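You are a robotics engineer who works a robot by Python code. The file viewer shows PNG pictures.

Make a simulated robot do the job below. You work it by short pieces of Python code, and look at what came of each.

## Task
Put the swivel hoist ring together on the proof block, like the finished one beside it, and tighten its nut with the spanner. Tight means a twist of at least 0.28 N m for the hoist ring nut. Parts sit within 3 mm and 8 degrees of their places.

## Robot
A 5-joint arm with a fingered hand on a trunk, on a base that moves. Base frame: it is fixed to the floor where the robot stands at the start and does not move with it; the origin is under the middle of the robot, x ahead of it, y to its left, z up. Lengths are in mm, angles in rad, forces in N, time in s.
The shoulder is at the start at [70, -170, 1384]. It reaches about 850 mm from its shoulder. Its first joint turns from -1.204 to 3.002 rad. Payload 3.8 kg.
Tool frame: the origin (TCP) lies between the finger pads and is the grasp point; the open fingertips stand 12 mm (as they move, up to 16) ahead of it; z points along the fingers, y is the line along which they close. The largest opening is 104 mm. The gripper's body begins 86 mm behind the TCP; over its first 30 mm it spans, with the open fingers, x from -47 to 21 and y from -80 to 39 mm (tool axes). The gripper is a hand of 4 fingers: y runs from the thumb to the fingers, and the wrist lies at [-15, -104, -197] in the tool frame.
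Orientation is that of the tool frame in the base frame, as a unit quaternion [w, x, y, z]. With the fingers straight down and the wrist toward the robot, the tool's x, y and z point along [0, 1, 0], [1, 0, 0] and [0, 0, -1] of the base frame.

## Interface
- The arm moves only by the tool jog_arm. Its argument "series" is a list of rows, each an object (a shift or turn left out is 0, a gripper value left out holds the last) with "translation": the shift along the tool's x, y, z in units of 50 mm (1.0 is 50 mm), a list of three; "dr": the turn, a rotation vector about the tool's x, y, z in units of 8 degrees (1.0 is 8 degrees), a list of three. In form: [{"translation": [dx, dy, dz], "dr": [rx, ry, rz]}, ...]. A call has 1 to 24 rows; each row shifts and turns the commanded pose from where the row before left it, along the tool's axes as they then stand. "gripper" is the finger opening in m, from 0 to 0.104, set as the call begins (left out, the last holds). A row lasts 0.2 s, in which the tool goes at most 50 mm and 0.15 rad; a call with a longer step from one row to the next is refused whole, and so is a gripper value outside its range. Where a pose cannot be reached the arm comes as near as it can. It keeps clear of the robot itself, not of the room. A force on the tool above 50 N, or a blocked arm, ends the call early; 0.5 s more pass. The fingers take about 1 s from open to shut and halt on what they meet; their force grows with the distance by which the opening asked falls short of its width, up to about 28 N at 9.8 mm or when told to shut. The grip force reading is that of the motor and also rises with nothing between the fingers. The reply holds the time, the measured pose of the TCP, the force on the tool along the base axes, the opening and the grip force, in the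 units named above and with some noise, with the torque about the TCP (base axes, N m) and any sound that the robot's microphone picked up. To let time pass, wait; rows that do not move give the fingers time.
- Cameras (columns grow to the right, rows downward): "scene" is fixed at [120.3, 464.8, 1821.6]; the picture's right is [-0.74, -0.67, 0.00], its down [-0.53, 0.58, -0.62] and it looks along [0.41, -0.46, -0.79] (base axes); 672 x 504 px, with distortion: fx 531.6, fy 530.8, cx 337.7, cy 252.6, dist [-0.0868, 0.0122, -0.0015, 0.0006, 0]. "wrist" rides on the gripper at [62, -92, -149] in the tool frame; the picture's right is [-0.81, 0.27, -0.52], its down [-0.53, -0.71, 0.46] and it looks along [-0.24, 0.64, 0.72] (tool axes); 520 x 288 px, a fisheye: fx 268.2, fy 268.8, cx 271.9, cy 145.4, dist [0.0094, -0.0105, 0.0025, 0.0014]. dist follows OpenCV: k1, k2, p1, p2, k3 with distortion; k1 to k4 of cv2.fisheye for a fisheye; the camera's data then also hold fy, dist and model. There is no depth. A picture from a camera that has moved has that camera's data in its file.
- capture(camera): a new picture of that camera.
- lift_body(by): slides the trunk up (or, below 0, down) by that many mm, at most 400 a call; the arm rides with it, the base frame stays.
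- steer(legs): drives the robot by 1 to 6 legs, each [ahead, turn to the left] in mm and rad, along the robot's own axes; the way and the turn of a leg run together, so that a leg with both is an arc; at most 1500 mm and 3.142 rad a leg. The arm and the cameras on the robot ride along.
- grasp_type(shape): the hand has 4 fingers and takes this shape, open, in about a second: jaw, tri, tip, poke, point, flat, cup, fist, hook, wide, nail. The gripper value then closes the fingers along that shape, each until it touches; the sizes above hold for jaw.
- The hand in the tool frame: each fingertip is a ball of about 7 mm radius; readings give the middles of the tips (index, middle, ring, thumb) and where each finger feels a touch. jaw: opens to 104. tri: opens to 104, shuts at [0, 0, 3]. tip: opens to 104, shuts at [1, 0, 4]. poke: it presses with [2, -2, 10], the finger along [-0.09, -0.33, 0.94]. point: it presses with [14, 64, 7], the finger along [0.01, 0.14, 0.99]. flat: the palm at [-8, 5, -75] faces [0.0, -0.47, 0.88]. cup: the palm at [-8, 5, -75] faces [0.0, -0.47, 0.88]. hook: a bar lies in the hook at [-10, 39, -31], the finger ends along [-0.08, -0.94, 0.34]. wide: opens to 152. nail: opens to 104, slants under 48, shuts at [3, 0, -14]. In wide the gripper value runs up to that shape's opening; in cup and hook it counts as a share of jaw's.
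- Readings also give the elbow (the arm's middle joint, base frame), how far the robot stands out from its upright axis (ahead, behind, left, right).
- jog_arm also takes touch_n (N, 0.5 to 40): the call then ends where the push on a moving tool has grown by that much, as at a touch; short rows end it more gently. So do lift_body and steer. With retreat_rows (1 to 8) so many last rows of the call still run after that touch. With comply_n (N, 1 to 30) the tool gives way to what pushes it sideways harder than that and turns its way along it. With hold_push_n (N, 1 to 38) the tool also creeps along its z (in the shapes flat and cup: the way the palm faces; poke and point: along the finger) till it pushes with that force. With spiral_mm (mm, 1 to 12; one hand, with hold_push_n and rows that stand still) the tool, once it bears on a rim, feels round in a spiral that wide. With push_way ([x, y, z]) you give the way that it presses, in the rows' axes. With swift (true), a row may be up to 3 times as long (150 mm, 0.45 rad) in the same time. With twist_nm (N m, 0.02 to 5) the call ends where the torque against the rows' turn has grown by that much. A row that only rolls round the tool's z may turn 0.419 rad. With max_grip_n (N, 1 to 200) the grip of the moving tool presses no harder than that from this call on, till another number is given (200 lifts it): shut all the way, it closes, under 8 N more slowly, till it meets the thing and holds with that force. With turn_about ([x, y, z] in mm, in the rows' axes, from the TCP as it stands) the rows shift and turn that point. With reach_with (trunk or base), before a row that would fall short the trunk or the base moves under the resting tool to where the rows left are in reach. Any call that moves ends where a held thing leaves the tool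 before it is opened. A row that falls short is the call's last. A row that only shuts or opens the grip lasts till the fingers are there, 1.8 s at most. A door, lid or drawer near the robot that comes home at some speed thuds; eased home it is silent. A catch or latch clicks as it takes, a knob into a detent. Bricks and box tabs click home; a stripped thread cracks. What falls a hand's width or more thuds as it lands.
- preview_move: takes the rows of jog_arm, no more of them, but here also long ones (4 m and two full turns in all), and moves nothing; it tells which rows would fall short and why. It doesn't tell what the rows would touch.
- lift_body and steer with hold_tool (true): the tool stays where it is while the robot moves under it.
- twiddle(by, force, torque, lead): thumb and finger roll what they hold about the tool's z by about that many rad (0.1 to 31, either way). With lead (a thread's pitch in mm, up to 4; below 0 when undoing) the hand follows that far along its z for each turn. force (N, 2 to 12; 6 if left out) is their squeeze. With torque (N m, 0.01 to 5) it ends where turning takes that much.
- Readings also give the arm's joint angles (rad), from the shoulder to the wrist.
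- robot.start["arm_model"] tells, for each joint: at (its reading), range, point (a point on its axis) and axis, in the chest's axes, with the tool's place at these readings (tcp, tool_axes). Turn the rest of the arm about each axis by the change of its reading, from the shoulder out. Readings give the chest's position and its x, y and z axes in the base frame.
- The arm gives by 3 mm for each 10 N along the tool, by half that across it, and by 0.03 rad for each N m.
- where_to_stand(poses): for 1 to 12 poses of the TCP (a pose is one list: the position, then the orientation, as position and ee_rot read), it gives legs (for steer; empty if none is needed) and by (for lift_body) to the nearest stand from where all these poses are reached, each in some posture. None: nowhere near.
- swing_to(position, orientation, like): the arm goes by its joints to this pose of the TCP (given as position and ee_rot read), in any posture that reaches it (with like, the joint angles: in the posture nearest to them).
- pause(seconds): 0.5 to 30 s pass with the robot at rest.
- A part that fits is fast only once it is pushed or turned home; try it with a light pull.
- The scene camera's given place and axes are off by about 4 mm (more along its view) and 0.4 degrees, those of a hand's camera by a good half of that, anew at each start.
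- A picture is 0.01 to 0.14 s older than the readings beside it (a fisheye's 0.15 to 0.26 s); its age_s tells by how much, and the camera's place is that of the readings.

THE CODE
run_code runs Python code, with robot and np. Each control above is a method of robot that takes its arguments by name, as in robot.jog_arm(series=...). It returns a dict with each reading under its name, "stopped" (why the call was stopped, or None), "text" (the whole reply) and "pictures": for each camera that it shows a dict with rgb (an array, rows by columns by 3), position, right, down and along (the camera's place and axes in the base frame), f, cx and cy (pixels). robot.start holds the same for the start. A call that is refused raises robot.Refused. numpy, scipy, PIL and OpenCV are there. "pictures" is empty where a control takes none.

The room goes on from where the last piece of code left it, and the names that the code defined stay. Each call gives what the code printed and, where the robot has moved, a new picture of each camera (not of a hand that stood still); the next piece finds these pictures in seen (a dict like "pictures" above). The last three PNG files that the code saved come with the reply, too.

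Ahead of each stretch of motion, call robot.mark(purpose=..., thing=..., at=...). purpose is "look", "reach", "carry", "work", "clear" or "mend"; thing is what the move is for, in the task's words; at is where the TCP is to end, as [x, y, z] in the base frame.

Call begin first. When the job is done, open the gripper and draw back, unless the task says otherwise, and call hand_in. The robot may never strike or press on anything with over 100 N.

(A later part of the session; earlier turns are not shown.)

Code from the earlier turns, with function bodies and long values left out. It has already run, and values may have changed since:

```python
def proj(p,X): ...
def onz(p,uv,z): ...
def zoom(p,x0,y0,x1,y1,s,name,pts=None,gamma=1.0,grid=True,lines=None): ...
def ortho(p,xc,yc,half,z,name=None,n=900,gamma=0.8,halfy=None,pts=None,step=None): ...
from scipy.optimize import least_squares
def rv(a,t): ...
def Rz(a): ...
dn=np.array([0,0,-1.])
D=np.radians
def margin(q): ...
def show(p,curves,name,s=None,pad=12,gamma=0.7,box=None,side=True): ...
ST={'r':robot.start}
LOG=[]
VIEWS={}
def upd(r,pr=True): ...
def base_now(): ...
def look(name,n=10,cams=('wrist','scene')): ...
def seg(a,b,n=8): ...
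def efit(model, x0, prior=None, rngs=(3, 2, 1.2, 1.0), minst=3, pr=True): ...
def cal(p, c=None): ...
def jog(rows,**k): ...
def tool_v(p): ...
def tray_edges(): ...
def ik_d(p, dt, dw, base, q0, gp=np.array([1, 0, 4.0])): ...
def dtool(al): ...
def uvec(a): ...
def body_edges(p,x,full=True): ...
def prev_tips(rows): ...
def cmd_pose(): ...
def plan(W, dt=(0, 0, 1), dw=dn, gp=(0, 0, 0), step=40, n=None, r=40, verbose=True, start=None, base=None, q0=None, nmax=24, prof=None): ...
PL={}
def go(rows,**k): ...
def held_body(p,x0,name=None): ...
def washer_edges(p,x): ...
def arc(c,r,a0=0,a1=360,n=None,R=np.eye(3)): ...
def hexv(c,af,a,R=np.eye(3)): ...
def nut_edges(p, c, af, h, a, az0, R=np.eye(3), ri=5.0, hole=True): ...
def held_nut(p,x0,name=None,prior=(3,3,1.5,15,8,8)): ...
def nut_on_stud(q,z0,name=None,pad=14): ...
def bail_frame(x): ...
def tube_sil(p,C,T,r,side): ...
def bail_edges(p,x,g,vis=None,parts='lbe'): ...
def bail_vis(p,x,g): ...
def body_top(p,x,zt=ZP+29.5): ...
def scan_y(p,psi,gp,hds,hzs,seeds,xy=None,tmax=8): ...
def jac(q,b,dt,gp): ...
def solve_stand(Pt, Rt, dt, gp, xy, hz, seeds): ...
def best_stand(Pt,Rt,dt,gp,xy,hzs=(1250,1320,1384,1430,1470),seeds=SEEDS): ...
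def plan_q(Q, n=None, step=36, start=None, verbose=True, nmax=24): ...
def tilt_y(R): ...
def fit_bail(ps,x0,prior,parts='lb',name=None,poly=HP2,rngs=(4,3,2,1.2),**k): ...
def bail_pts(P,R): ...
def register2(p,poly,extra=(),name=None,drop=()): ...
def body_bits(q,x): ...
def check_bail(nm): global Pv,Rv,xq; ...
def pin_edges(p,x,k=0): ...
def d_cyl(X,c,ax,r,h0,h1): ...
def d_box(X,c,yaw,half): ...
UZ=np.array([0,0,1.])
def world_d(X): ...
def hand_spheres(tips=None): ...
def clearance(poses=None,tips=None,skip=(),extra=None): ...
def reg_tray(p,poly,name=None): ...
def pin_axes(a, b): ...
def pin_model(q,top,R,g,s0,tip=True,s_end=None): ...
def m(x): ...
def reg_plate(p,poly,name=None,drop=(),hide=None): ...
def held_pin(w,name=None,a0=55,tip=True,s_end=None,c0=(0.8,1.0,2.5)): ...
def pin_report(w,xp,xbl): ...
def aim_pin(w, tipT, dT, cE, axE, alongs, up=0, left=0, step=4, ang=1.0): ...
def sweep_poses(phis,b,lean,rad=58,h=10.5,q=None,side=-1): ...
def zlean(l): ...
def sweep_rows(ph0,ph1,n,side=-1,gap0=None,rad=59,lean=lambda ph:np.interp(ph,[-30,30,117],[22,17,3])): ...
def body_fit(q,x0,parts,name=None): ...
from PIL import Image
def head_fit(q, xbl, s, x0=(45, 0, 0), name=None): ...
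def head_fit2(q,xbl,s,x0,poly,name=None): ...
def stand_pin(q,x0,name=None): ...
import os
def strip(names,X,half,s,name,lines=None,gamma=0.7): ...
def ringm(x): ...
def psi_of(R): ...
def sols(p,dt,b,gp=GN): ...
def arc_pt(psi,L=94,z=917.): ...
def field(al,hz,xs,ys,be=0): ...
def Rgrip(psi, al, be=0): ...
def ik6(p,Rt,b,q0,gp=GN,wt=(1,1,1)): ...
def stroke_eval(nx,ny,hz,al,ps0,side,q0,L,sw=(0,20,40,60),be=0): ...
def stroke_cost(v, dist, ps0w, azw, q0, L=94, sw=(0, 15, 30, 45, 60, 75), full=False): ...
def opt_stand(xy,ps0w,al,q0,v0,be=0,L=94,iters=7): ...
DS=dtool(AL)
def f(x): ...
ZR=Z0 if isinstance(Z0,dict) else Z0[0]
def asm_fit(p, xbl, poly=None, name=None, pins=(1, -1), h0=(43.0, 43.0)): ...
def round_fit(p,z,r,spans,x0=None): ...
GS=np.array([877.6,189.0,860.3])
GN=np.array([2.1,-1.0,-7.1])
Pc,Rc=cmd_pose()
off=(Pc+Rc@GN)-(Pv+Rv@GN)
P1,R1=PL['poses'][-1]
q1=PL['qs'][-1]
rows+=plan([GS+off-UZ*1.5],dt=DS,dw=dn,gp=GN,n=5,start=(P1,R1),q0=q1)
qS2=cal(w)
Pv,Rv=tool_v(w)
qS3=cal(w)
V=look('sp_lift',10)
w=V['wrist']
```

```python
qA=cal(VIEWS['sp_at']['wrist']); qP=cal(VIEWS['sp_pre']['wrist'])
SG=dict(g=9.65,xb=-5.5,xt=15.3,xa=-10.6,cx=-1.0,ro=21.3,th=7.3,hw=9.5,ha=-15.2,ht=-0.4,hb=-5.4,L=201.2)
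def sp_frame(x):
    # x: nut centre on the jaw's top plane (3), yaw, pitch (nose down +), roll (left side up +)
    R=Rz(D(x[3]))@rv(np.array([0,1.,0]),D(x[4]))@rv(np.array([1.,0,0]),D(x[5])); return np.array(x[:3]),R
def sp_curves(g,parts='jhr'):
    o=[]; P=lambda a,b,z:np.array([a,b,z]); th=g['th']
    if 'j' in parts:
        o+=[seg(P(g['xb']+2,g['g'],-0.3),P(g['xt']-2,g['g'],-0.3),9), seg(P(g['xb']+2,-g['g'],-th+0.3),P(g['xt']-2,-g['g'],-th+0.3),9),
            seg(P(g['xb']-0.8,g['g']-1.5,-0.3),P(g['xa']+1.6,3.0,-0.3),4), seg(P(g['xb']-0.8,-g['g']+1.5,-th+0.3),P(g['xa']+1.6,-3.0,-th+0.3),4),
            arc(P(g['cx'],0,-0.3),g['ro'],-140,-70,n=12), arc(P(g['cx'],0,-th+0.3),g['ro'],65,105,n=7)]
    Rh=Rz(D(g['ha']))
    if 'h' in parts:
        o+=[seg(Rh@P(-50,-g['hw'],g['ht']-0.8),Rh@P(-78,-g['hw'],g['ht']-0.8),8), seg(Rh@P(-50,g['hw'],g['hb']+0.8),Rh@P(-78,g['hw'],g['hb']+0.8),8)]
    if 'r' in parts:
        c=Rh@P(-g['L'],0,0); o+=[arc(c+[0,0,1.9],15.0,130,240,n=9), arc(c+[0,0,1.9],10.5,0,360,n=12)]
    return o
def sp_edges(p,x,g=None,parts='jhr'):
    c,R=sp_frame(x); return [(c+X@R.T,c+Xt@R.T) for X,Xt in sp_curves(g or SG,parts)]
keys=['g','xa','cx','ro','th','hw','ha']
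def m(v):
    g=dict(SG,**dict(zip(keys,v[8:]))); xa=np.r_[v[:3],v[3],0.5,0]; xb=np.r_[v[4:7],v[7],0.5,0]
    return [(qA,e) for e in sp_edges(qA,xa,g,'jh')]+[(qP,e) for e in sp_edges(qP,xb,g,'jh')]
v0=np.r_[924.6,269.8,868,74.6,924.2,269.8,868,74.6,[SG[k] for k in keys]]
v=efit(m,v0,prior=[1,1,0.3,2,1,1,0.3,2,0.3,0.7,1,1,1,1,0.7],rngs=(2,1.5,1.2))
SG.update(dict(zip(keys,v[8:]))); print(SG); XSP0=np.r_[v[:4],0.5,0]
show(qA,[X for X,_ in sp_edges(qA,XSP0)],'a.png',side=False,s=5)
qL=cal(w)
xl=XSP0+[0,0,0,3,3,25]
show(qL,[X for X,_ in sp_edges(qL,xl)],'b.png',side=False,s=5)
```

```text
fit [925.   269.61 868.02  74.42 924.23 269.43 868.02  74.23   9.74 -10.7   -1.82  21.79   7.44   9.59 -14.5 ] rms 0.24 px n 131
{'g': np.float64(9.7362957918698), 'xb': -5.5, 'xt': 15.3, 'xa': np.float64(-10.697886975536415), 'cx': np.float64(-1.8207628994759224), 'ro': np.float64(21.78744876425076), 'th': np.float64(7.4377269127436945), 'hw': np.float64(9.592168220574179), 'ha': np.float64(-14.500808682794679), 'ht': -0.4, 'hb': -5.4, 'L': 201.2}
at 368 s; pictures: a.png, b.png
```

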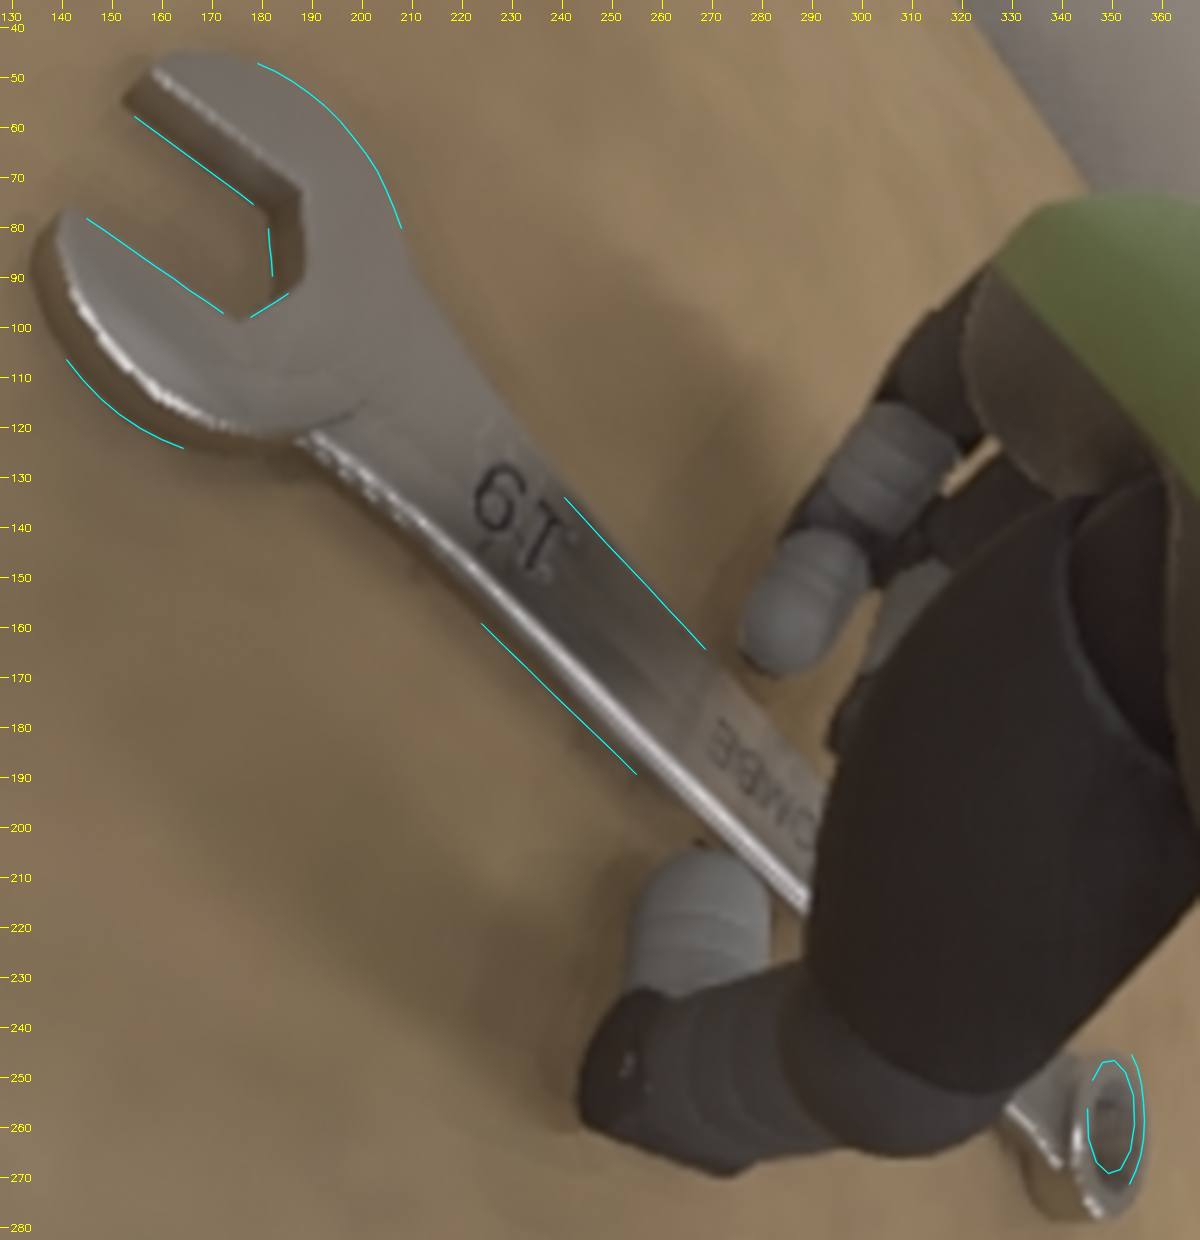

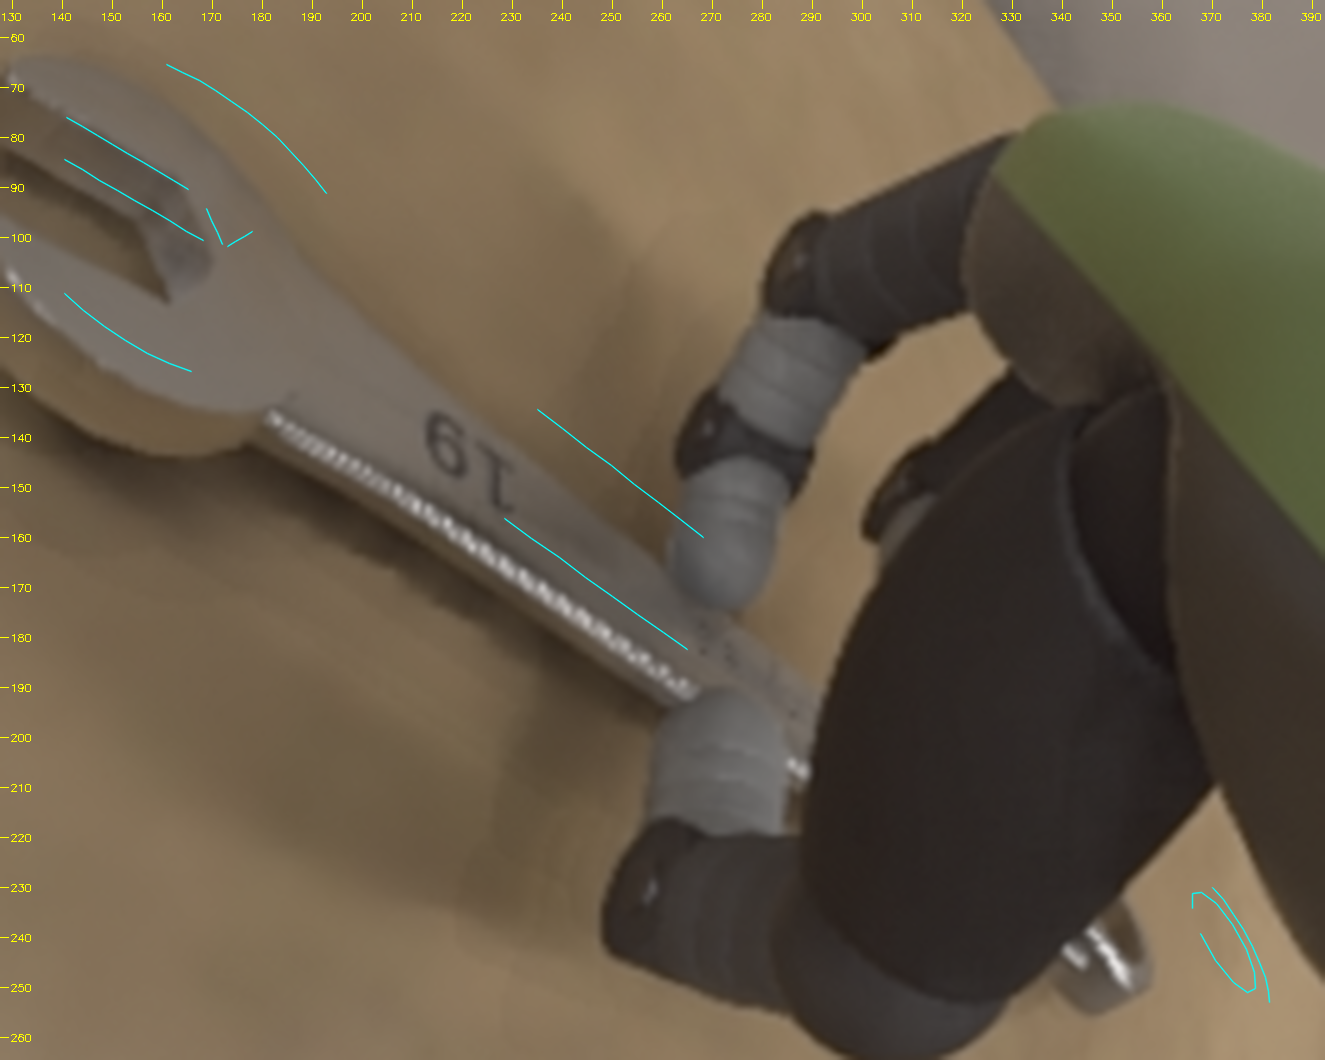

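```python
c0_,R0_=sp_frame(XSP0)
FA=[(175.5,98.5),(158,48.5),(188,72),(227,133),(236.5,140)]; FB=[(161.5,113),(130.5,66.5),(163,88),(217.5,139.5),(226,149),(351,238)]
FX=[R0_.T@(onz(qA,np.array([f],float),868.0)[0]-c0_) for f in FA]+[Rz(D(SG['ha']))@np.array([-201.2,0,1.9])]; FX=np.array(FX)
def f(x):
    c,R=sp_frame(x); return ((proj(qL,c+FX@R.T)-np.array(FB))*np.array([1,1,1,1,1,0.3])[:,None]).ravel()
r=least_squares(f,xl); print(r.x,r.fun.round(1))
xl=efit(lambda x:[(qL,e) for e in sp_edges(qL,x,None,'jh')],r.x,prior=[2,2,2,2,2,4],rngs=(3,2,1.2))
c,R=sp_frame(xl); Rh=R@Rz(D(SG['ha']))
print('handle dir',Rh[:,0],'left',Rh[:,1],'ring bottom',c+Rh@[-201.2,-15,-9.4],'pinch',c+Rh@[-89,0,-3],'jaw low',c+R@[-2,-21.8,-7.4])
show(qL,[X for X,_ in sp_edges(qL,xl)],'b.png',side=False,s=5)
for l in LOG:
    if l.get('shape')=='tri': print(l['clock'],l['position'],l['grip_width'],l['gripper_force'],l['fingertips'],l['force'],l.get('touch'))
```

```text
6, 28.6, 4.2], [-25.2, -6.6, -56.7], [-0.6, -30.5, 2.7]] [0.1, -0.8, 0.2] None
10.3 [714.9, 363.1, 884.8] 18.4 17.7 [[9.0, 14.9, 4.4], [-9.1, 15.1, 3.3], [-25.0, -7.0, -58.2], [0.3, -17.9, 2.3]] [0.6, -1.4, -0.4] [[7.3, 11.0, 4.3], [-7.4, 9.9, 4.7], None, [0.1, -13.7, 2.8]]
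13.1 [511.4, 212.4, 987.6] 17.3 18.4 [[9.0, 14.9, 4.4], [-9.1, 15.1, 3.3], [-25.2, -5.0, -65.0], [0.3, -17.9, 2.3]] [-0.1, -1.1, -1.8] [[7.1, 11.3, 4.0], [-7.2, 10.3, 4.0], None, [-0.4, -12.7, 3.3]]
16.2 [456.6, -205.6, 985.6] 17.3 18.2 [[9.0, 14.9, 4.4], [-9.1, 15.1, 3.3], [-25.2, -5.0, -65.0], [0.3, -17.9, 2.3]] [0.2, -0.1, -1.8] [[6.5, 9.9, 3.4], [-7.3, 11.0, 4.2], None, [0.5, -13.1, 3.6]]
16.7 [456.5, -205.3, 985.9] 17.3 17.3 [[9.0, 14.9, 4.4], [-9.1, 15.1, 3.3], [-25.2, -5.0, -65.0], [0.3, -17.9, 2.3]] [0.1, 0.7, -2.1] [[7.6, 11.0, 4.4], [-6.6, 11.2, 4.4], None, [-0.4, -13.4, 2.7]]
17.8 [459.3, -189.8, 957.1] 17.3 18.1 [[9.0, 14.9, 4.4], [-9.1, 15.1, 3.3], [-25.2, -5.0, -65.0], [0.3, -17.9, 2.3]] [1.1, -0.2, -1.7] [[6.5, 10.9, 3.8], [-6.6, 10.7, 4.1], None, [0.0, -12.8, 3.0]]
18.3 [459.4, -189.8, 957.4] 17.3 18.2 [[9.0, 14.9, 4.4], [-9.1, 15.1, 3.3], [-25.2, -5.0, -65.0], [0.3, -17.9, 2.3]] [0.2, -0.1, -2.0] [[7.0, 10.8, 4.1], [-6.3, 10.8, 4.2], None, [0.2, -13.0, 2.4]]
21.0 [459.8, -190.5, 904.0] 17.3 17.9 [[9.0, 14.9, 4.4], [-9.1, 15.1, 3.3], [-25.2, -5.0, -65.0], [0.4, -17.3, 3.0]] [1.5, -2.5, 0.6] [[7.5, 11.1, 3.8], [-6.3, 11.5, 3.7], None, [-0.2, -12.3, 2.6]]
22.2 [460.7, -189.9, 904.0] 17.3 17.5 [[9.0, 14.9, 4.4], [-9.1, 15.1, 3.3], [-25.2, -5.0, -65.0], [0.4, -17.3, 3.0]] [1.4, -0.7, 1.0] [[7.3, 11.5, 3.7], [-6.3, 11.6, 4.2], None, [-0.2, -12.9, 3.7]]
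23.6 [460.5, -189.8, 903.7] 49.1 0.1 [[9.6, 31.8, 3.9], [-9.1, 31.3, 4.0], [-25.7, -6.4, -55.3], [-0.3, -33.0, 2.6]] [0.1, -0.4, -0.7] None
27.4 [400.5, -445.1, 925.6] 78.1 0.1 [[9.4, 45.8, 4.0], [-8.5, 46.4, 3.6], [-25.7, -6.4, -55.3], [0.5, -47.2, 2.8]] [-0.3, 0.6, 0.3] None
27.9 [400.6, -444.8, 925.8] 78.1 0.1 [[9.4, 45.8, 4.0], [-8.5, 46.4, 3.6], [-25.7, -6.4, -55.3], [0.5, -47.2, 2.8]] [0.9, -0.1, 0.4] None
29.2 [402.5, -445.3, 876.9] 78.1 0.0 [[9.4, 45.8, 4.0], [-8.5, 46.4, 3.6], [-25.7, -6.4, -55.3], [0.5, -47.2, 2.8]] [-0.3, -0.3, 0.5] None
30.9 [402.3, -445.3, 877.0] 48.3 23.4 [[8.5, 31.4, 4.6], [-9.0, 30.8, 3.7], [-25.2, -7.4, -56.6], [-0.7, -33.1, 3.2]] [0.7, 0.4, -0.2] [[8.5, 25.2, 4.1], [-8.4, 26.6, 4.2], None, [0.6, -28.0, 3.6]]
34.4 [461.5, -190.1, 938.3] 42.1 24.0 [[9.1, 30.1, 3.2], [-8.6, 29.2, 4.6], [-25.3, -5.4, -65.7], [-0.7, -33.1, 3.2]] [0.9, 0.1, -4.0] [[8.8, 26.4, 4.4], [-8.4, 24.8, 4.5], None, [1.0, -27.9, 3.6]]
34.9 [459.9, -189.4, 938.6] 42.1 24.3 [[9.1, 30.1, 3.2], [-8.6, 29.2, 4.6], [-25.3, -5.4, -65.7], [-0.7, -33.1, 3.2]] [0.6, 0.4, -3.6] [[7.4, 25.6, 4.1], [-7.7, 24.8, 3.3], None, [0.6, -27.8, 2.3]]
37.6 [462.0, -192.7, 903.8] 42.4 24.5 [[7.9, 29.6, 4.5], [-8.6, 29.2, 4.6], [-25.3, -5.4, -65.7], [-0.7, -33.1, 3.2]] [1.3, -1.0, -1.4] [[7.6, 25.6, 4.7], [-7.6, 25.7, 4.5], None, [-0.5, -28.4, 3.3]]
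39.1 [461.8, -191.6, 903.1] 68.7 0.0 [[8.6, 40.2, 3.2], [-8.4, 41.1, 3.9], [-24.9, -7.4, -56.0], [0.3, -43.5, 2.5]] [-0.2, -1.0, 0.0] None
40.3 [461.7, -193.6, 949.4] 68.6 0.1 [[8.6, 40.2, 3.2], [-8.4, 41.1, 3.9], [-25.0, -6.9, -54.6], [-0.2, -42.2, 3.3]] [-1.1, -0.6, 0.2] None
42.0 [529.0, -44.2, 949.5] 68.6 0.0 [[8.6, 40.2, 3.2], [-8.4, 41.1, 3.9], [-25.0, -6.9, -54.6], [-0.2, -42.2, 3.3]] [1.3, 0.1, 0.1] None
43.7 [655.5, -14.9, 924.2] 60.1 0.1 [[8.6, 36.0, 4.0], [-7.7, 37.4, 3.8], [-24.8, -7.1, -56.0], [-0.2, -38.3, 3.3]] [0.0, 0.0, 0.9] None
44.2 [655.3, -15.0, 924.2] 60.1 0.0 [[8.6, 36.0, 4.0], [-7.7, 37.4, 3.8], [-24.8, -7.1, -56.0], [-0.2, -38.3, 3.3]] [-1.0, 0.8, -0.1] None
45.4 [653.7, -14.4, 882.8] 60.1 0.0 [[8.6, 36.0, 4.0], [-7.7, 37.4, 3.8], [-24.8, -7.1, -56.0], [-0.2, -38.3, 3.3]] [-0.1, 0.1, -0.2] None
47.1 [654.0, -14.0, 882.7] 37.0 10.2 [[8.3, 23.5, 3.7], [-8.0, 25.5, 3.5], [-24.7, -7.0, -59.6], [0.1, -26.6, 3.1]] [0.2, 0.3, -1.2] [[6.9, 19.4, 3.9], [-7.9, 19.8, 4.1], None, [0.6, -21.3, 3.0]]
50.2 [460.3, -189.9, 940.0] 36.5 9.9 [[8.3, 23.5, 3.7], [-9.6, 24.2, 3.9], [-24.2, -4.0, -64.7], [0.1, -26.6, 3.1]] [0.2, 0.3, -0.7] [[7.7, 20.5, 4.1], [-8.4, 19.4, 4.0], None, [-0.3, -22.4, 3.6]]
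50.7 [460.4, -190.1, 939.7] 36.5 9.7 [[8.3, 23.5, 3.7], [-9.6, 24.2, 3.9], [-24.2, -4.0, -64.7], [0.1, -26.6, 3.1]] [0.5, 0.5, -1.0] [[7.1, 19.9, 3.4], [-7.3, 19.5, 4.0], None, [0.4, -22.6, 3.3]]
52.3 [462.9, -191.2, 923.0] 36.5 10.1 [[8.3, 23.5, 3.7], [-9.6, 24.2, 3.9], [-24.2, -4.0, -64.7], [0.1, -28.8, 2.6]] [1.0, 0.3, 0.7] [[6.8, 19.6, 5.0], [-8.4, 21.0, 3.7], None, [-0.4, -22.1, 3.4]]
53.7 [462.8, -191.0, 922.8] 54.0 0.1 [[8.4, 34.3, 5.0], [-8.2, 33.8, 3.5], [-24.6, -6.5, -56.1], [0.5, -34.7, 3.7]] [0.5, 0.4, 0.1] None
54.7 [462.8, -190.2, 958.3] 54.3 0.1 [[8.4, 34.3, 5.0], [-8.9, 34.5, 3.9], [-24.6, -6.5, -56.1], [0.5, -34.7, 3.7]] [-0.3, 0.4, -0.5] None
191.1 [457.7, -203.3, 961.9] 96.5 0.1 [[8.2, 56.9, 3.6], [-8.7, 53.8, 4.2], [-24.7, -6.2, -55.4], [1.6, -59.0, 2.0]] [0.4, 0.6, -0.5] None
192.2 [456.8, -201.7, 1002.7] 96.6 0.0 [[7.9, 53.5, 4.0], [-9.1, 59.4, 3.7], [-24.7, -6.2, -55.4], [-0.2, -59.3, 0.7]] [-0.7, 0.0, -0.4] None
196.1 [415.5, 351.1, 1003.3] 96.6 0.0 [[9.6, 55.1, 3.7], [-9.1, 59.4, 3.7], [-24.7, -6.2, -55.4], [-0.2, -59.3, 0.7]] [0.6, 0.4, 0.3] None
203.3 [574.3, 198.7, 907.4] 96.6 0.1 [[8.8, 56.9, 3.6], [-9.1, 59.4, 3.7], [-24.7, -6.2, -55.4], [-0.2, -59.3, 0.7]] [0.4, -0.1, 0.2] None
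203.8 [574.0, 198.8, 907.4] 96.6 0.0 [[8.8, 56.9, 3.6], [-9.1, 59.4, 3.7], [-24.7, -6.2, -55.4], [-0.2, -59.3, 0.7]] [-0.2, 0.3, 0.8] None
209.3 [576.6, 199.2, 877.8] 96.6 0.1 [[8.8, 56.9, 3.6], [-9.1, 59.4, 3.7], [-24.7, -6.2, -55.4], [-0.2, -59.3, 0.7]] [-0.1, 0.2, 0.7] None
210.2 [576.7, 199.3, 878.1] 87.4 19.6 [[8.4, 54.0, 3.7], [-8.9, 48.5, 3.5], [-24.7, -6.2, -55.4], [-0.6, -50.0, 2.9]] [-0.1, 0.0, 1.1] [None, [-8.9, 42.6, 3.5], None, [-0.7, -42.7, 3.8]]
211.4 [576.5, 198.1, 877.2] 82.7 27.7 [[8.4, 49.9, 6.8], [-8.8, 48.3, 3.8], [-24.6, -5.4, -65.0], [1.3, -45.6, 2.8]] [-0.6, -1.1, -0.4] [[8.7, 45.5, 3.6], [-9.4, 45.0, 3.8], None, [0.2, -41.4, 4.3]]
214.2 [409.3, 207.8, 915.9] 82.5 27.9 [[7.9, 49.8, 6.5], [-8.8, 48.3, 3.8], [-24.3, -4.9, -64.8], [1.2, -45.4, 2.7]] [0.1, -0.2, -5.7] [[7.4, 45.0, 5.4], [-9.2, 45.1, 3.8], None, [0.5, -41.0, 3.6]]
217.1 [410.2, -105.7, 916.6] 84.2 28.3 [[7.9, 49.8, 6.5], [-8.8, 48.3, 3.8], [-25.6, -3.9, -65.3], [1.4, -45.2, 3.8]] [-0.1, 0.0, -5.1] [[8.0, 45.9, 4.7], [-9.4, 44.9, 4.2], None, [1.0, -39.8, 3.5]]
217.6 [410.2, -105.7, 916.6] 84.4 27.7 [[7.9, 49.8, 6.5], [-8.8, 48.3, 3.8], [-25.6, -3.9, -65.3], [0.9, -44.1, 2.2]] [0.7, 0.3, -4.9] [[8.2, 45.0, 4.8], [-8.6, 45.6, 4.4], None, [0.7, -40.2, 3.8]]
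220.7 [439.2, -157.6, 909.6] 83.0 28.4 [[7.9, 49.8, 6.5], [-8.8, 48.3, 3.8], [-25.6, -3.9, -65.3], [-1.2, -44.5, 3.2]] [-0.8, 0.2, -5.7] [[8.1, 45.8, 5.4], [-9.3, 44.9, 3.5], None, [-1.5, -39.8, 3.8]]
221.2 [438.8, -156.5, 907.2] 83.0 28.3 [[7.9, 49.8, 6.5], [-8.8, 48.3, 3.8], [-25.6, -3.9, -65.3], [-1.2, -44.5, 3.2]] [-0.2, -0.1, -6.6] [[8.6, 45.3, 6.0], [-8.8, 45.8, 4.3], None, [-1.3, -39.3, 4.6]]
223.3 [440.3, -156.8, 899.9] 84.7 28.5 [[7.9, 49.8, 6.5], [-9.2, 48.7, 4.6], [-25.6, -3.9, -65.3], [1.7, -44.7, 4.0]] [0.2, -0.4, -3.5] [[7.3, 45.3, 4.8], [-9.1, 45.1, 5.2], None, [0.7, -40.5, 5.2]]
223.8 [441.0, -155.8, 900.5] 83.6 27.6 [[7.9, 49.8, 6.5], [-9.2, 48.7, 4.6], [-25.6, -3.9, -65.3], [0.7, -45.0, 2.4]] [-0.4, -0.4, -3.1] [[8.5, 45.6, 4.9], [-8.6, 45.3, 5.6], None, [1.4, -40.8, 5.6]]
224.9 [440.8, -157.6, 900.5] 82.6 27.5 [[7.9, 49.8, 6.5], [-9.2, 48.7, 4.6], [-25.6, -3.9, -65.3], [0.7, -45.0, 2.4]] [0.7, 0.0, -1.0] [[7.8, 44.9, 5.3], [-8.1, 44.4, 4.4], None, [1.0, -41.4, 4.7]]
226.7 [442.1, -157.3, 898.7] 103.9 0.1 [[9.1, 58.2, 3.2], [-8.7, 59.0, 3.8], [-25.4, -7.5, -54.5], [0.0, -60.2, 0.7]] [-0.2, 0.3, -0.2] None
228.9 [550.3, -79.9, 937.8] 103.9 0.1 [[9.1, 58.2, 3.2], [-8.7, 59.0, 3.8], [-25.4, -7.5, -54.5], [0.0, -60.2, 0.7]] [0.2, 0.5, 0.8] None
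at 368 s; pictures: b.png
```

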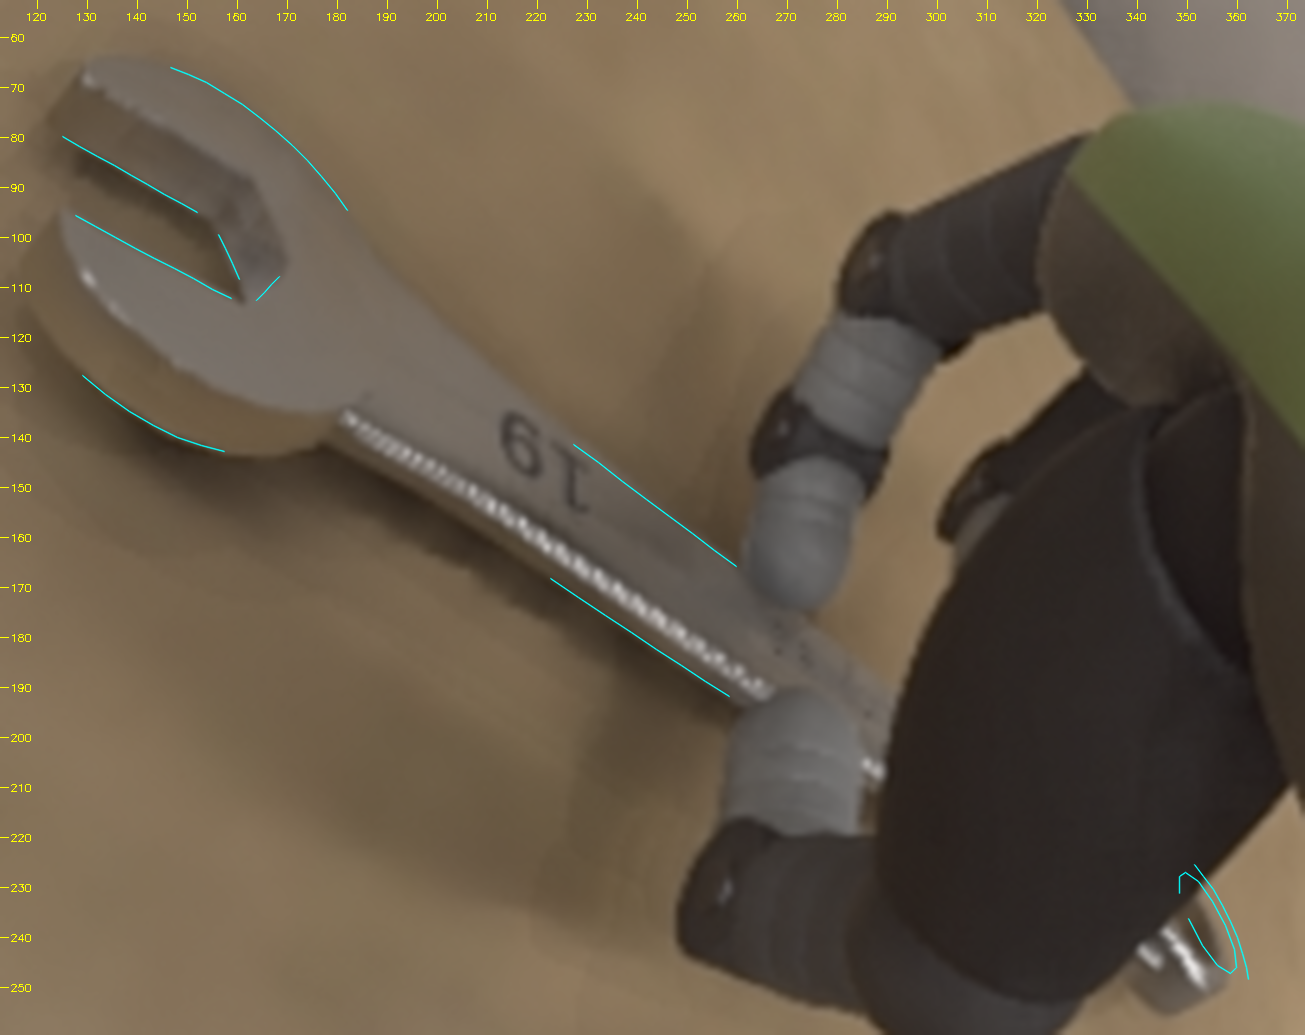

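```python
print(xl); c,R=sp_frame(xl); Rh=R@Rz(D(SG['ha']))
print('handle dir',Rh[:,0],np.degrees(np.arctan2(Rh[1,0],Rh[0,0])),'left',Rh[:,1],'ring bottom',c+Rh@[-201.2,-15,-9.4],'pinch',c+Rh@[-89,0,-3],'jaw low',c+R@[-2,-21.8,-7.4])
Pv,Rv=tool_v(w)
for k in (0,3):
    print('now tip in handle frame',Rh.T@(Pv+Rv@np.array(ST['r']['fingertips'][k])-c),'touch',Rh.T@(Pv+Rv@np.array(ST['r']['touch'][k])-c))
wg=VIEWS['sp_grip']['wrist']; qG=cal(wg); xg=efit(lambda x:[(qG,e) for e in sp_edges(qG,x,None,'jh')],XSP0+[1.2,0,0,-1,0,0],prior=[2,2,0.5,2,0.5,1],rngs=(3,2,1.2))
c,R=sp_frame(xg); Rh=R@Rz(D(SG['ha'])); Pv,Rv=tool_v(wg); l=[l for l in LOG if l['clock']==366.1][0]
for k in (0,3):
    print('grip tip in handle frame',Rh.T@(Pv+Rv@np.array(l['fingertips'][k])-c),'touch',Rh.T@(Pv+Rv@np.array(l['touch'][k])-c))
r=robot.capture(camera='wrist'); print(r['clock'],r['fingertips'],r.get('touch'),r['grip_width'],r['gripper_force'])
```

```text
[912.62 279.17 877.26  83.26  -3.92  22.75]
handle dir [ 0.34  0.94 -0.03] 69.90219532622324 left [-0.86  0.33  0.39] ring bottom [852.88  86.41 868.87] pinch [880.93 195.95 877.21] jaw low [929.64 276.2  861.9 ]
now tip in handle frame [-84.53 -15.38   0.3 ] touch [-87.39 -13.9   -5.39]
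now tip in handle frame [-90.85  11.23  -3.11] touch [-90.87   6.34  -3.01]
fit [926.54 269.36 868.01  73.44   0.49   0.63] rms 0.26 px n 64
grip tip in handle frame [-88.18 -15.55  -0.56] touch [-92.48  -9.93  -3.84]
grip tip in handle frame [-89.16  14.44  -0.04] touch [-90.52   9.15  -3.48]
Traceback (most recent call last):
  File "code159", line 10, in <module>
    r=robot.capture(camera='wrist'); print(r['clock'],r['fingertips'],r.get('touch'),r['grip_width'],r['gripper_force'])
                                           ~^^^^^^^^^
KeyError: 'clock'
at 368 s; pictures: none, as the robot has not moved
```

```python
Pc,Rc=cmd_pose()
rows=plan([Pc+Rc@GN-UZ*9.5],dt=DS,dw=dn,gp=GN,n=6,start=(Pc,Rc))
robot.mark(purpose='mend',thing='spanner',at=[float(x) for x in PL['poses'][-1][0]])
r=go(rows,max_grip_n=6,touch_n=4)
upd(robot.pause(seconds=0.5))
V=look('sp_back',10); w=V['wrist']
Image.fromarray(w['rgb']).resize((1560,864),Image.BICUBIC).save('w.png')
```

```text
rows 6 max step 2.1 mm 0.008 rad ik err 0.00 end q [ 0.46  0.82  0.65 -1.4   1.16] margin 0.57 yaw -27.1
t 369.4 P [879.9 186.7 860.8] yaw -27.7 z [-0.16 -0.31 -0.94] F [0.  0.3 0.8] T [ 0.02 -0.04 -0.02] w 13.3 gf 6.4 stop stopped in row 6: the force on the tool changed by as much as was asked; the commanded pose now lies on the row's line, as far along as the tool got
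   q [ 0.47  0.83  0.66 -1.42  1.16] chest [ 125.7   51.1 1319.2] hd 74.3 tips [[4.0, 12.9, -13.3], [-9.3, -2.5, -58.2], [-25.1, -4.5, -66.6], [5.3, -16.4, -15.4]]
   >> touch: [[3.9, 8.7, -7.9], -, -, [3.4, -10.3, -12.4]]
   >> joints allow a turn about the tool's z of: [0.0, 0.0]
   >> stopped in row 6: the force on the tool changed by as much as was asked; the commanded pose now lies on the row's line, as far along as the tool got
t 370.0 P [879.8 187.2 860.7] yaw -27.3 z [-0.15 -0.31 -0.94] F [-0.2  0.1  1.1] T [ 0.03 -0.09 -0.04] w 13.3 gf 6.0 stop None
   q [ 0.46  0.83  0.67 -1.42  1.16] chest [ 126.    51.1 1319.3] hd 74.3 tips [[4.0, 12.9, -13.3], [-9.3, -2.5, -58.2], [-25.1, -4.5, -66.6], [5.3, -16.4, -15.4]]
   >> mean force: [0.04, -0.3, 0.61]
   >> touch: [[4.9, 9.5, -8.7], -, -, [4.2, -10.5, -12.1]]
at 370 s; pictures: scene, wrist, w.png
```

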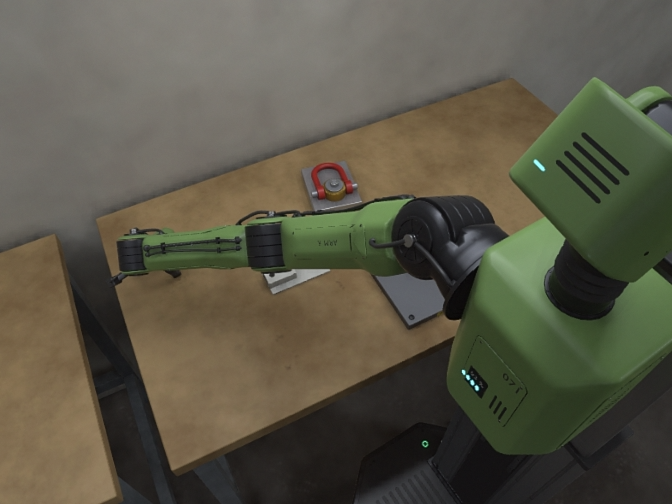

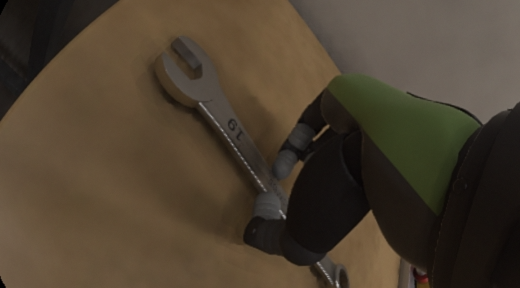

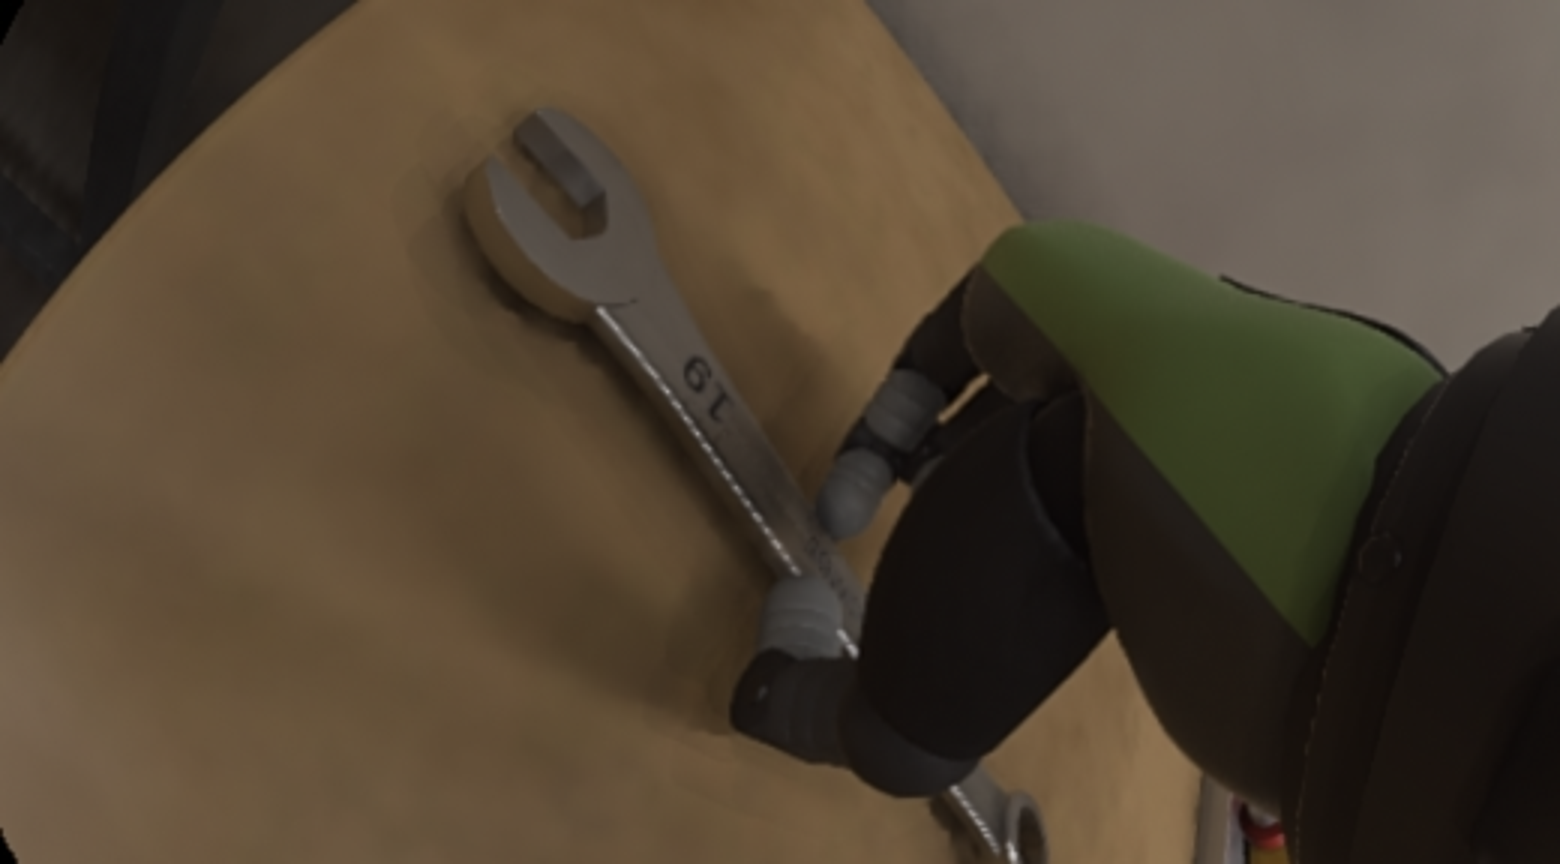

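```python
def sp_points(p,pix,x0,idx=None,wts=None):
    X=FX if idx is None else FX[idx]; wts=np.ones(len(X)) if wts is None else np.array(wts)
    def f(x):
        c,R=sp_frame(x); return np.r_[((proj(p,c+X@R.T)-np.array(pix))*wts[:,None]).ravel(),(x-x0)*0.02]
    r=least_squares(f,x0); print('pts',r.x,np.abs(r.fun).max().round(1)); return r.x
def sp_fit(p,x0,prior=(2,2,2,2,2,4),parts='jh',name=None,rngs=(3,2,1.2),s=4):
    x=efit(lambda x:[(p,e) for e in sp_edges(p,x,None,parts)],x0,prior=list(prior),rngs=rngs)
    if name: show(p,[X for X,_ in sp_edges(p,x)],name,side=False,s=s)
    return x
def sp_handle(x):
    c,R=sp_frame(x); Rh=R@Rz(D(SG['ha'])); return c,Rh,np.degrees(np.arctan2(Rh[1,0],Rh[0,0]))
qB=cal(w)
xb_=sp_points(qB,[(193,79.5),(180,37.5),(201,64),(231.5,123.5),(238,135),(342,279)],XSP0+[10,-8,4,-8,0,15],wts=[1,1,1,1,1,0.5])
xb_=sp_fit(qB,xb_,name='b.png'); c,Rh,hy=sp_handle(xb_); print('handle yaw',hy,Rh[:,0],'left',Rh[:,1],'ring',c+Rh@[-201.2,0,-9.4],'pinch',c+Rh@[-89,0,-3])
b0=base_now(); GT=np.array([0,-1.0,10.7])
for al in (0,4):
    for h in (62,64,66,68,70,72,74.3):
        print(al,h,[(hz,['%.0f m%.2f'%(x[2],margin(x[0])) for x in sols(GS,dtool(al),np.r_[b0[:2],D(h),hz],GT) if x[2]<10 and x[2]>-100]) for hz in (1319,1350,1380,1400)])
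```

```text
pts [936.97 262.87 870.55  64.24  -4.72  16.69] 1.3
fit [936.91 263.7  870.74  65.51  -3.22  10.47] rms 0.28 px n 59
handle yaw 51.25599112909029 [0.63 0.78 0.01] left [-0.77  0.61  0.19] ring [809.66 107.96 859.71] pinch [880.79 194.66 867.  ]
0 62 [(1319, ['-31 m0.60']), (1350, ['-25 m0.74']), (1380, ['-19 m0.86']), (1400, ['-15 m0.78'])]
0 64 [(1319, ['-38 m0.55']), (1350, ['-32 m0.69']), (1380, ['-25 m0.83']), (1400, ['-20 m0.76'])]
0 66 [(1319, ['-47 m0.49']), (1350, ['-40 m0.64']), (1380, ['-32 m0.79']), (1400, ['-26 m0.73'])]
0 68 [(1319, ['-56 m0.45']), (1350, ['-48 m0.59']), (1380, ['-39 m0.71']), (1400, ['-33 m0.68'])]
0 70 [(1319, ['-64 m0.44']), (1350, ['-56 m0.57']), (1380, ['-47 m0.61']), (1400, ['-40 m0.59'])]
0 72 [(1319, ['-71 m0.45']), (1350, ['-63 m0.48']), (1380, ['-53 m0.48']), (1400, ['-46 m0.48'])]
0 74.3 [(1319, ['-76 m0.34']), (1350, ['-68 m0.33']), (1380, ['-58 m0.33']), (1400, ['-51 m0.33'])]
4 62 [(1319, ['-24 m0.63']), (1350, ['-18 m0.77']), (1380, ['-12 m0.84']), (1400, ['-9 m0.77'])]
4 64 [(1319, ['-31 m0.58']), (1350, ['-24 m0.72']), (1380, ['-18 m0.82']), (1400, ['-13 m0.75'])]
4 66 [(1319, ['-39 m0.52']), (1350, ['-32 m0.67']), (1380, ['-24 m0.78']), (1400, ['-19 m0.72'])]
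4 68 [(1319, ['-47 m0.48']), (1350, ['-40 m0.63']), (1380, ['-31 m0.71']), (1400, ['-25 m0.67'])]
4 70 [(1319, ['-56 m0.46']), (1350, ['-47 m0.60']), (1380, ['-38 m0.62']), (1400, ['-31 m0.59'])]
4 72 [(1319, ['-62 m0.47']), (1350, ['-54 m0.51']), (1380, ['-45 m0.50']), (1400, ['-38 m0.49'])]
4 74.3 [(1319, ['-67 m0.36']), (1350, ['-59 m0.36']), (1380, ['-50 m0.35']), (1400, ['-43 m0.35'])]
at 370 s; pictures: b.png
```

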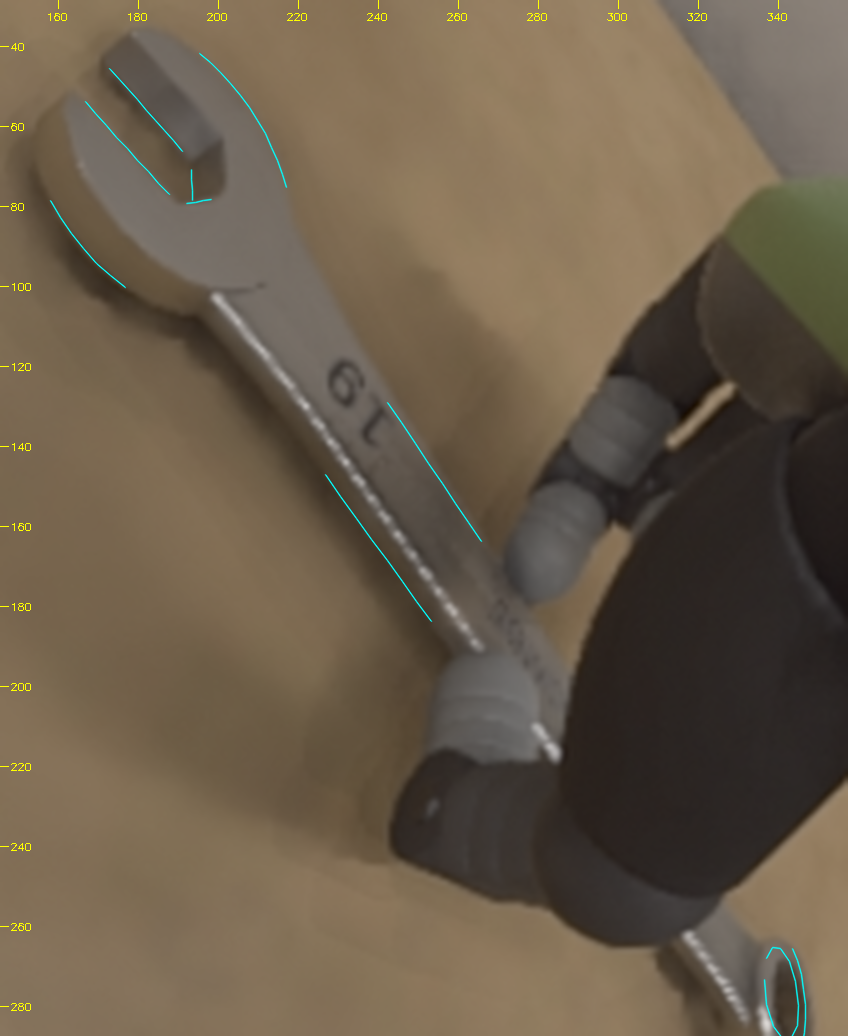

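```python
GN_old=GN.copy(); ik6.__defaults__=(GT,(1,1,1))
GS2=np.r_[(c+Rh@[-94,0,0])[:2],860.3]; print(GS2)
for al in (0,2,4):
    print(al,[(hz,['%.0f m%.2f sv%.0f'%(x[2],margin(x[0]),x[1]) for x in sols(GS2,dtool(al),np.r_[b0[:3],hz],GT) if x[2]<10 and x[2]>-100]) for hz in (1400,1415,1430,1445,1460)])
for back in (60,100,130,160):
    xy=b0[:2]-back*uvec(-10)[:2]
    for ps0w,q0,v0 in ((-14.5,[-0.9,1.1,1.9,-0.8,1.6],[22,1430]),(45.5,[-0.9,1.3,1.6,0.1,0.9],[25,1400])):
        for al in (0,3):
            v,o=opt_stand(xy,ps0w,al,q0,v0)
            print(back,ps0w,al,v.round(1),'res',[round(float(np.linalg.norm(k[2])),1) for k in o],'m',[round(margin(k[0]),2) for k in o],o[0][0],o[-2][0])
```

```text
[878.08 190.39 860.3 ]
0 [(1400, ['-51 m0.34 sv59']), (1415, ['-45 m0.33 sv52']), (1430, ['-38 m0.31 sv44']), (1445, ['-30 m0.27 sv32']), (1460, ['-20 m0.12 sv10'])]
2 [(1400, ['-46 m0.35 sv58']), (1415, ['-40 m0.34 sv51']), (1430, ['-34 m0.31 sv42']), (1445, ['-26 m0.26 sv30']), (1460, ['-14 m0.05 sv2'])]
4 [(1400, ['-42 m0.36 sv58']), (1415, ['-36 m0.34 sv50']), (1430, ['-30 m0.32 sv41']), (1445, ['-22 m0.26 sv29']), (1460, [])]
60 -14.5 0 [  10.3 1378. ] res [0.5, 0.5, 1.2, 4.6, 8.4, 12.1] m [0.23, 0.27, 0.2, 0.17, 0.14, 0.0] [-0.92  1.35  2.15 -0.85  1.7 ] [-0.5   0.57  2.35 -1.87  1.75]
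60 -14.5 3 [  12.3 1386.3] res [0.6, 0.1, 1.7, 4.6, 7.7, 11.0] m [0.24, 0.28, 0.23, 0.2, 0.11, 0.0] [-0.91  1.28  2.15 -0.91  1.62] [-0.5   0.57  2.31 -1.9   1.75]
60 45.5 0 [  53.1 1485. ] res [11.2, 18.4, 24.9, 31.8, 39.1, 46.5] m [0.11, 0.06, 0.0, 0.0, 0.0, 0.0] [-1.04  0.96  0.94  0.77  1.09] [-1.15  0.84  0.96  0.69  1.96]
60 45.5 3 [  34.4 1485. ] res [2.4, 5.7, 11.2, 12.6, 11.6, 9.5] m [0.23, 0.16, 0.08, 0.05, 0.06, 0.08] [-0.92  1.07  1.39  0.23  0.89] [-1.1   1.06  1.81 -0.73  1.82]
100 -14.5 0 [  17.1 1414.2] res [0.4, 0.1, 0.6, 2.5, 5.0, 7.0] m [0.26, 0.32, 0.38, 0.34, 0.24, 0.03] [-0.89  1.24  1.97 -0.74  1.68] [-0.51  0.61  2.18 -1.77  1.88]
100 -14.5 3 [  18.7 1420.6] res [0.4, 0.0, 0.6, 2.3, 4.1, 5.5] m [0.27, 0.34, 0.4, 0.37, 0.2, 0.01] [-0.88  1.19  1.96 -0.8   1.62] [-0.5   0.61  2.14 -1.8   1.87]
100 45.5 0 [  54.3 1485. ] res [35.9, 36.0, 34.4, 31.3, 26.7, 20.8] m [0.0, 0.0, 0.0, 0.0, 0.0, 0.0] [-1.15  1.1   1.53 -0.52  1.18] [-1.15  0.89  1.71 -1.09  2.02]
100 45.5 3 [  55. 1485.] res [35.2, 34.7, 32.8, 29.4, 24.7, 18.8] m [0.0, 0.0, 0.0, 0.0, 0.0, 0.0] [-1.15  1.09  1.54 -0.55  1.17] [-1.15  0.89  1.71 -1.1   2.  ]
130 -14.5 0 [  22.1 1439.1] res [0.2, 0.0, 0.1, 0.9, 2.3, 3.5] m [0.29, 0.32, 0.41, 0.47, 0.31, 0.11] [-0.87  1.17  1.82 -0.65  1.67] [-0.52  0.64  2.04 -1.7   1.97]
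130 -14.5 3 [  23.6 1449.1] res [0.2, 0.0, 0.0, 0.7, 1.6, 2.1] m [0.31, 0.35, 0.43, 0.52, 0.29, 0.1] [-0.84  1.11  1.8  -0.7   1.6 ] [-0.5   0.63  2.   -1.71  1.95]
130 45.5 0 [  57.2 1485. ] res [34.9, 35.9, 34.5, 31.4, 26.9, 21.0] m [0.0, 0.0, 0.0, 0.0, 0.0, 0.0] [-1.15  1.09  1.41 -0.4   1.23] [-1.15  0.9   1.63 -1.06  2.07]
130 45.5 3 [  46.5 1485. ] res [0.6, 8.3, 14.1, 19.5, 28.2, 37.0] m [0.25, 0.17, 0.03, 0.0, 0.0, 0.0] [-0.91  1.04  1.01  0.51  1.03] [-1.15  1.06  1.17  0.29  2.04]
160 -14.5 0 [  27.8 1473.8] res [0.0, 0.3, 0.1, 0.2, 0.1, 0.1] m [0.35, 0.36, 0.42, 0.51, 0.43, 0.22] [-0.81  1.05  1.62 -0.53  1.62] [-0.52  0.66  1.87 -1.58  2.06]
160 -14.5 3 [  28.9 1485. ] res [0.1, 0.2, 0.1, 0.3, 0.4, 1.0] m [0.38, 0.4, 0.46, 0.55, 0.42, 0.22] [-0.77  1.    1.6  -0.58  1.55] [-0.5   0.64  1.81 -1.59  2.02]
160 45.5 0 [  59. 1485.] res [0.6, 6.9, 14.8, 20.1, 26.8, 34.8] m [0.33, 0.33, 0.19, 0.0, 0.0, 0.0] [-0.82  0.9   0.52  0.86  1.08] [-1.15  0.92  0.9   0.47  2.13]
160 45.5 3 [  51. 1485.] res [0.9, 6.8, 13.0, 17.3, 25.4, 34.3] m [0.3, 0.23, 0.08, 0.0, 0.0, 0.0] [-0.85  1.    0.82  0.62  1.04] [-1.15  1.04  1.09  0.29  2.09]
at 370 s; pictures: none, as the robot has not moved
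```

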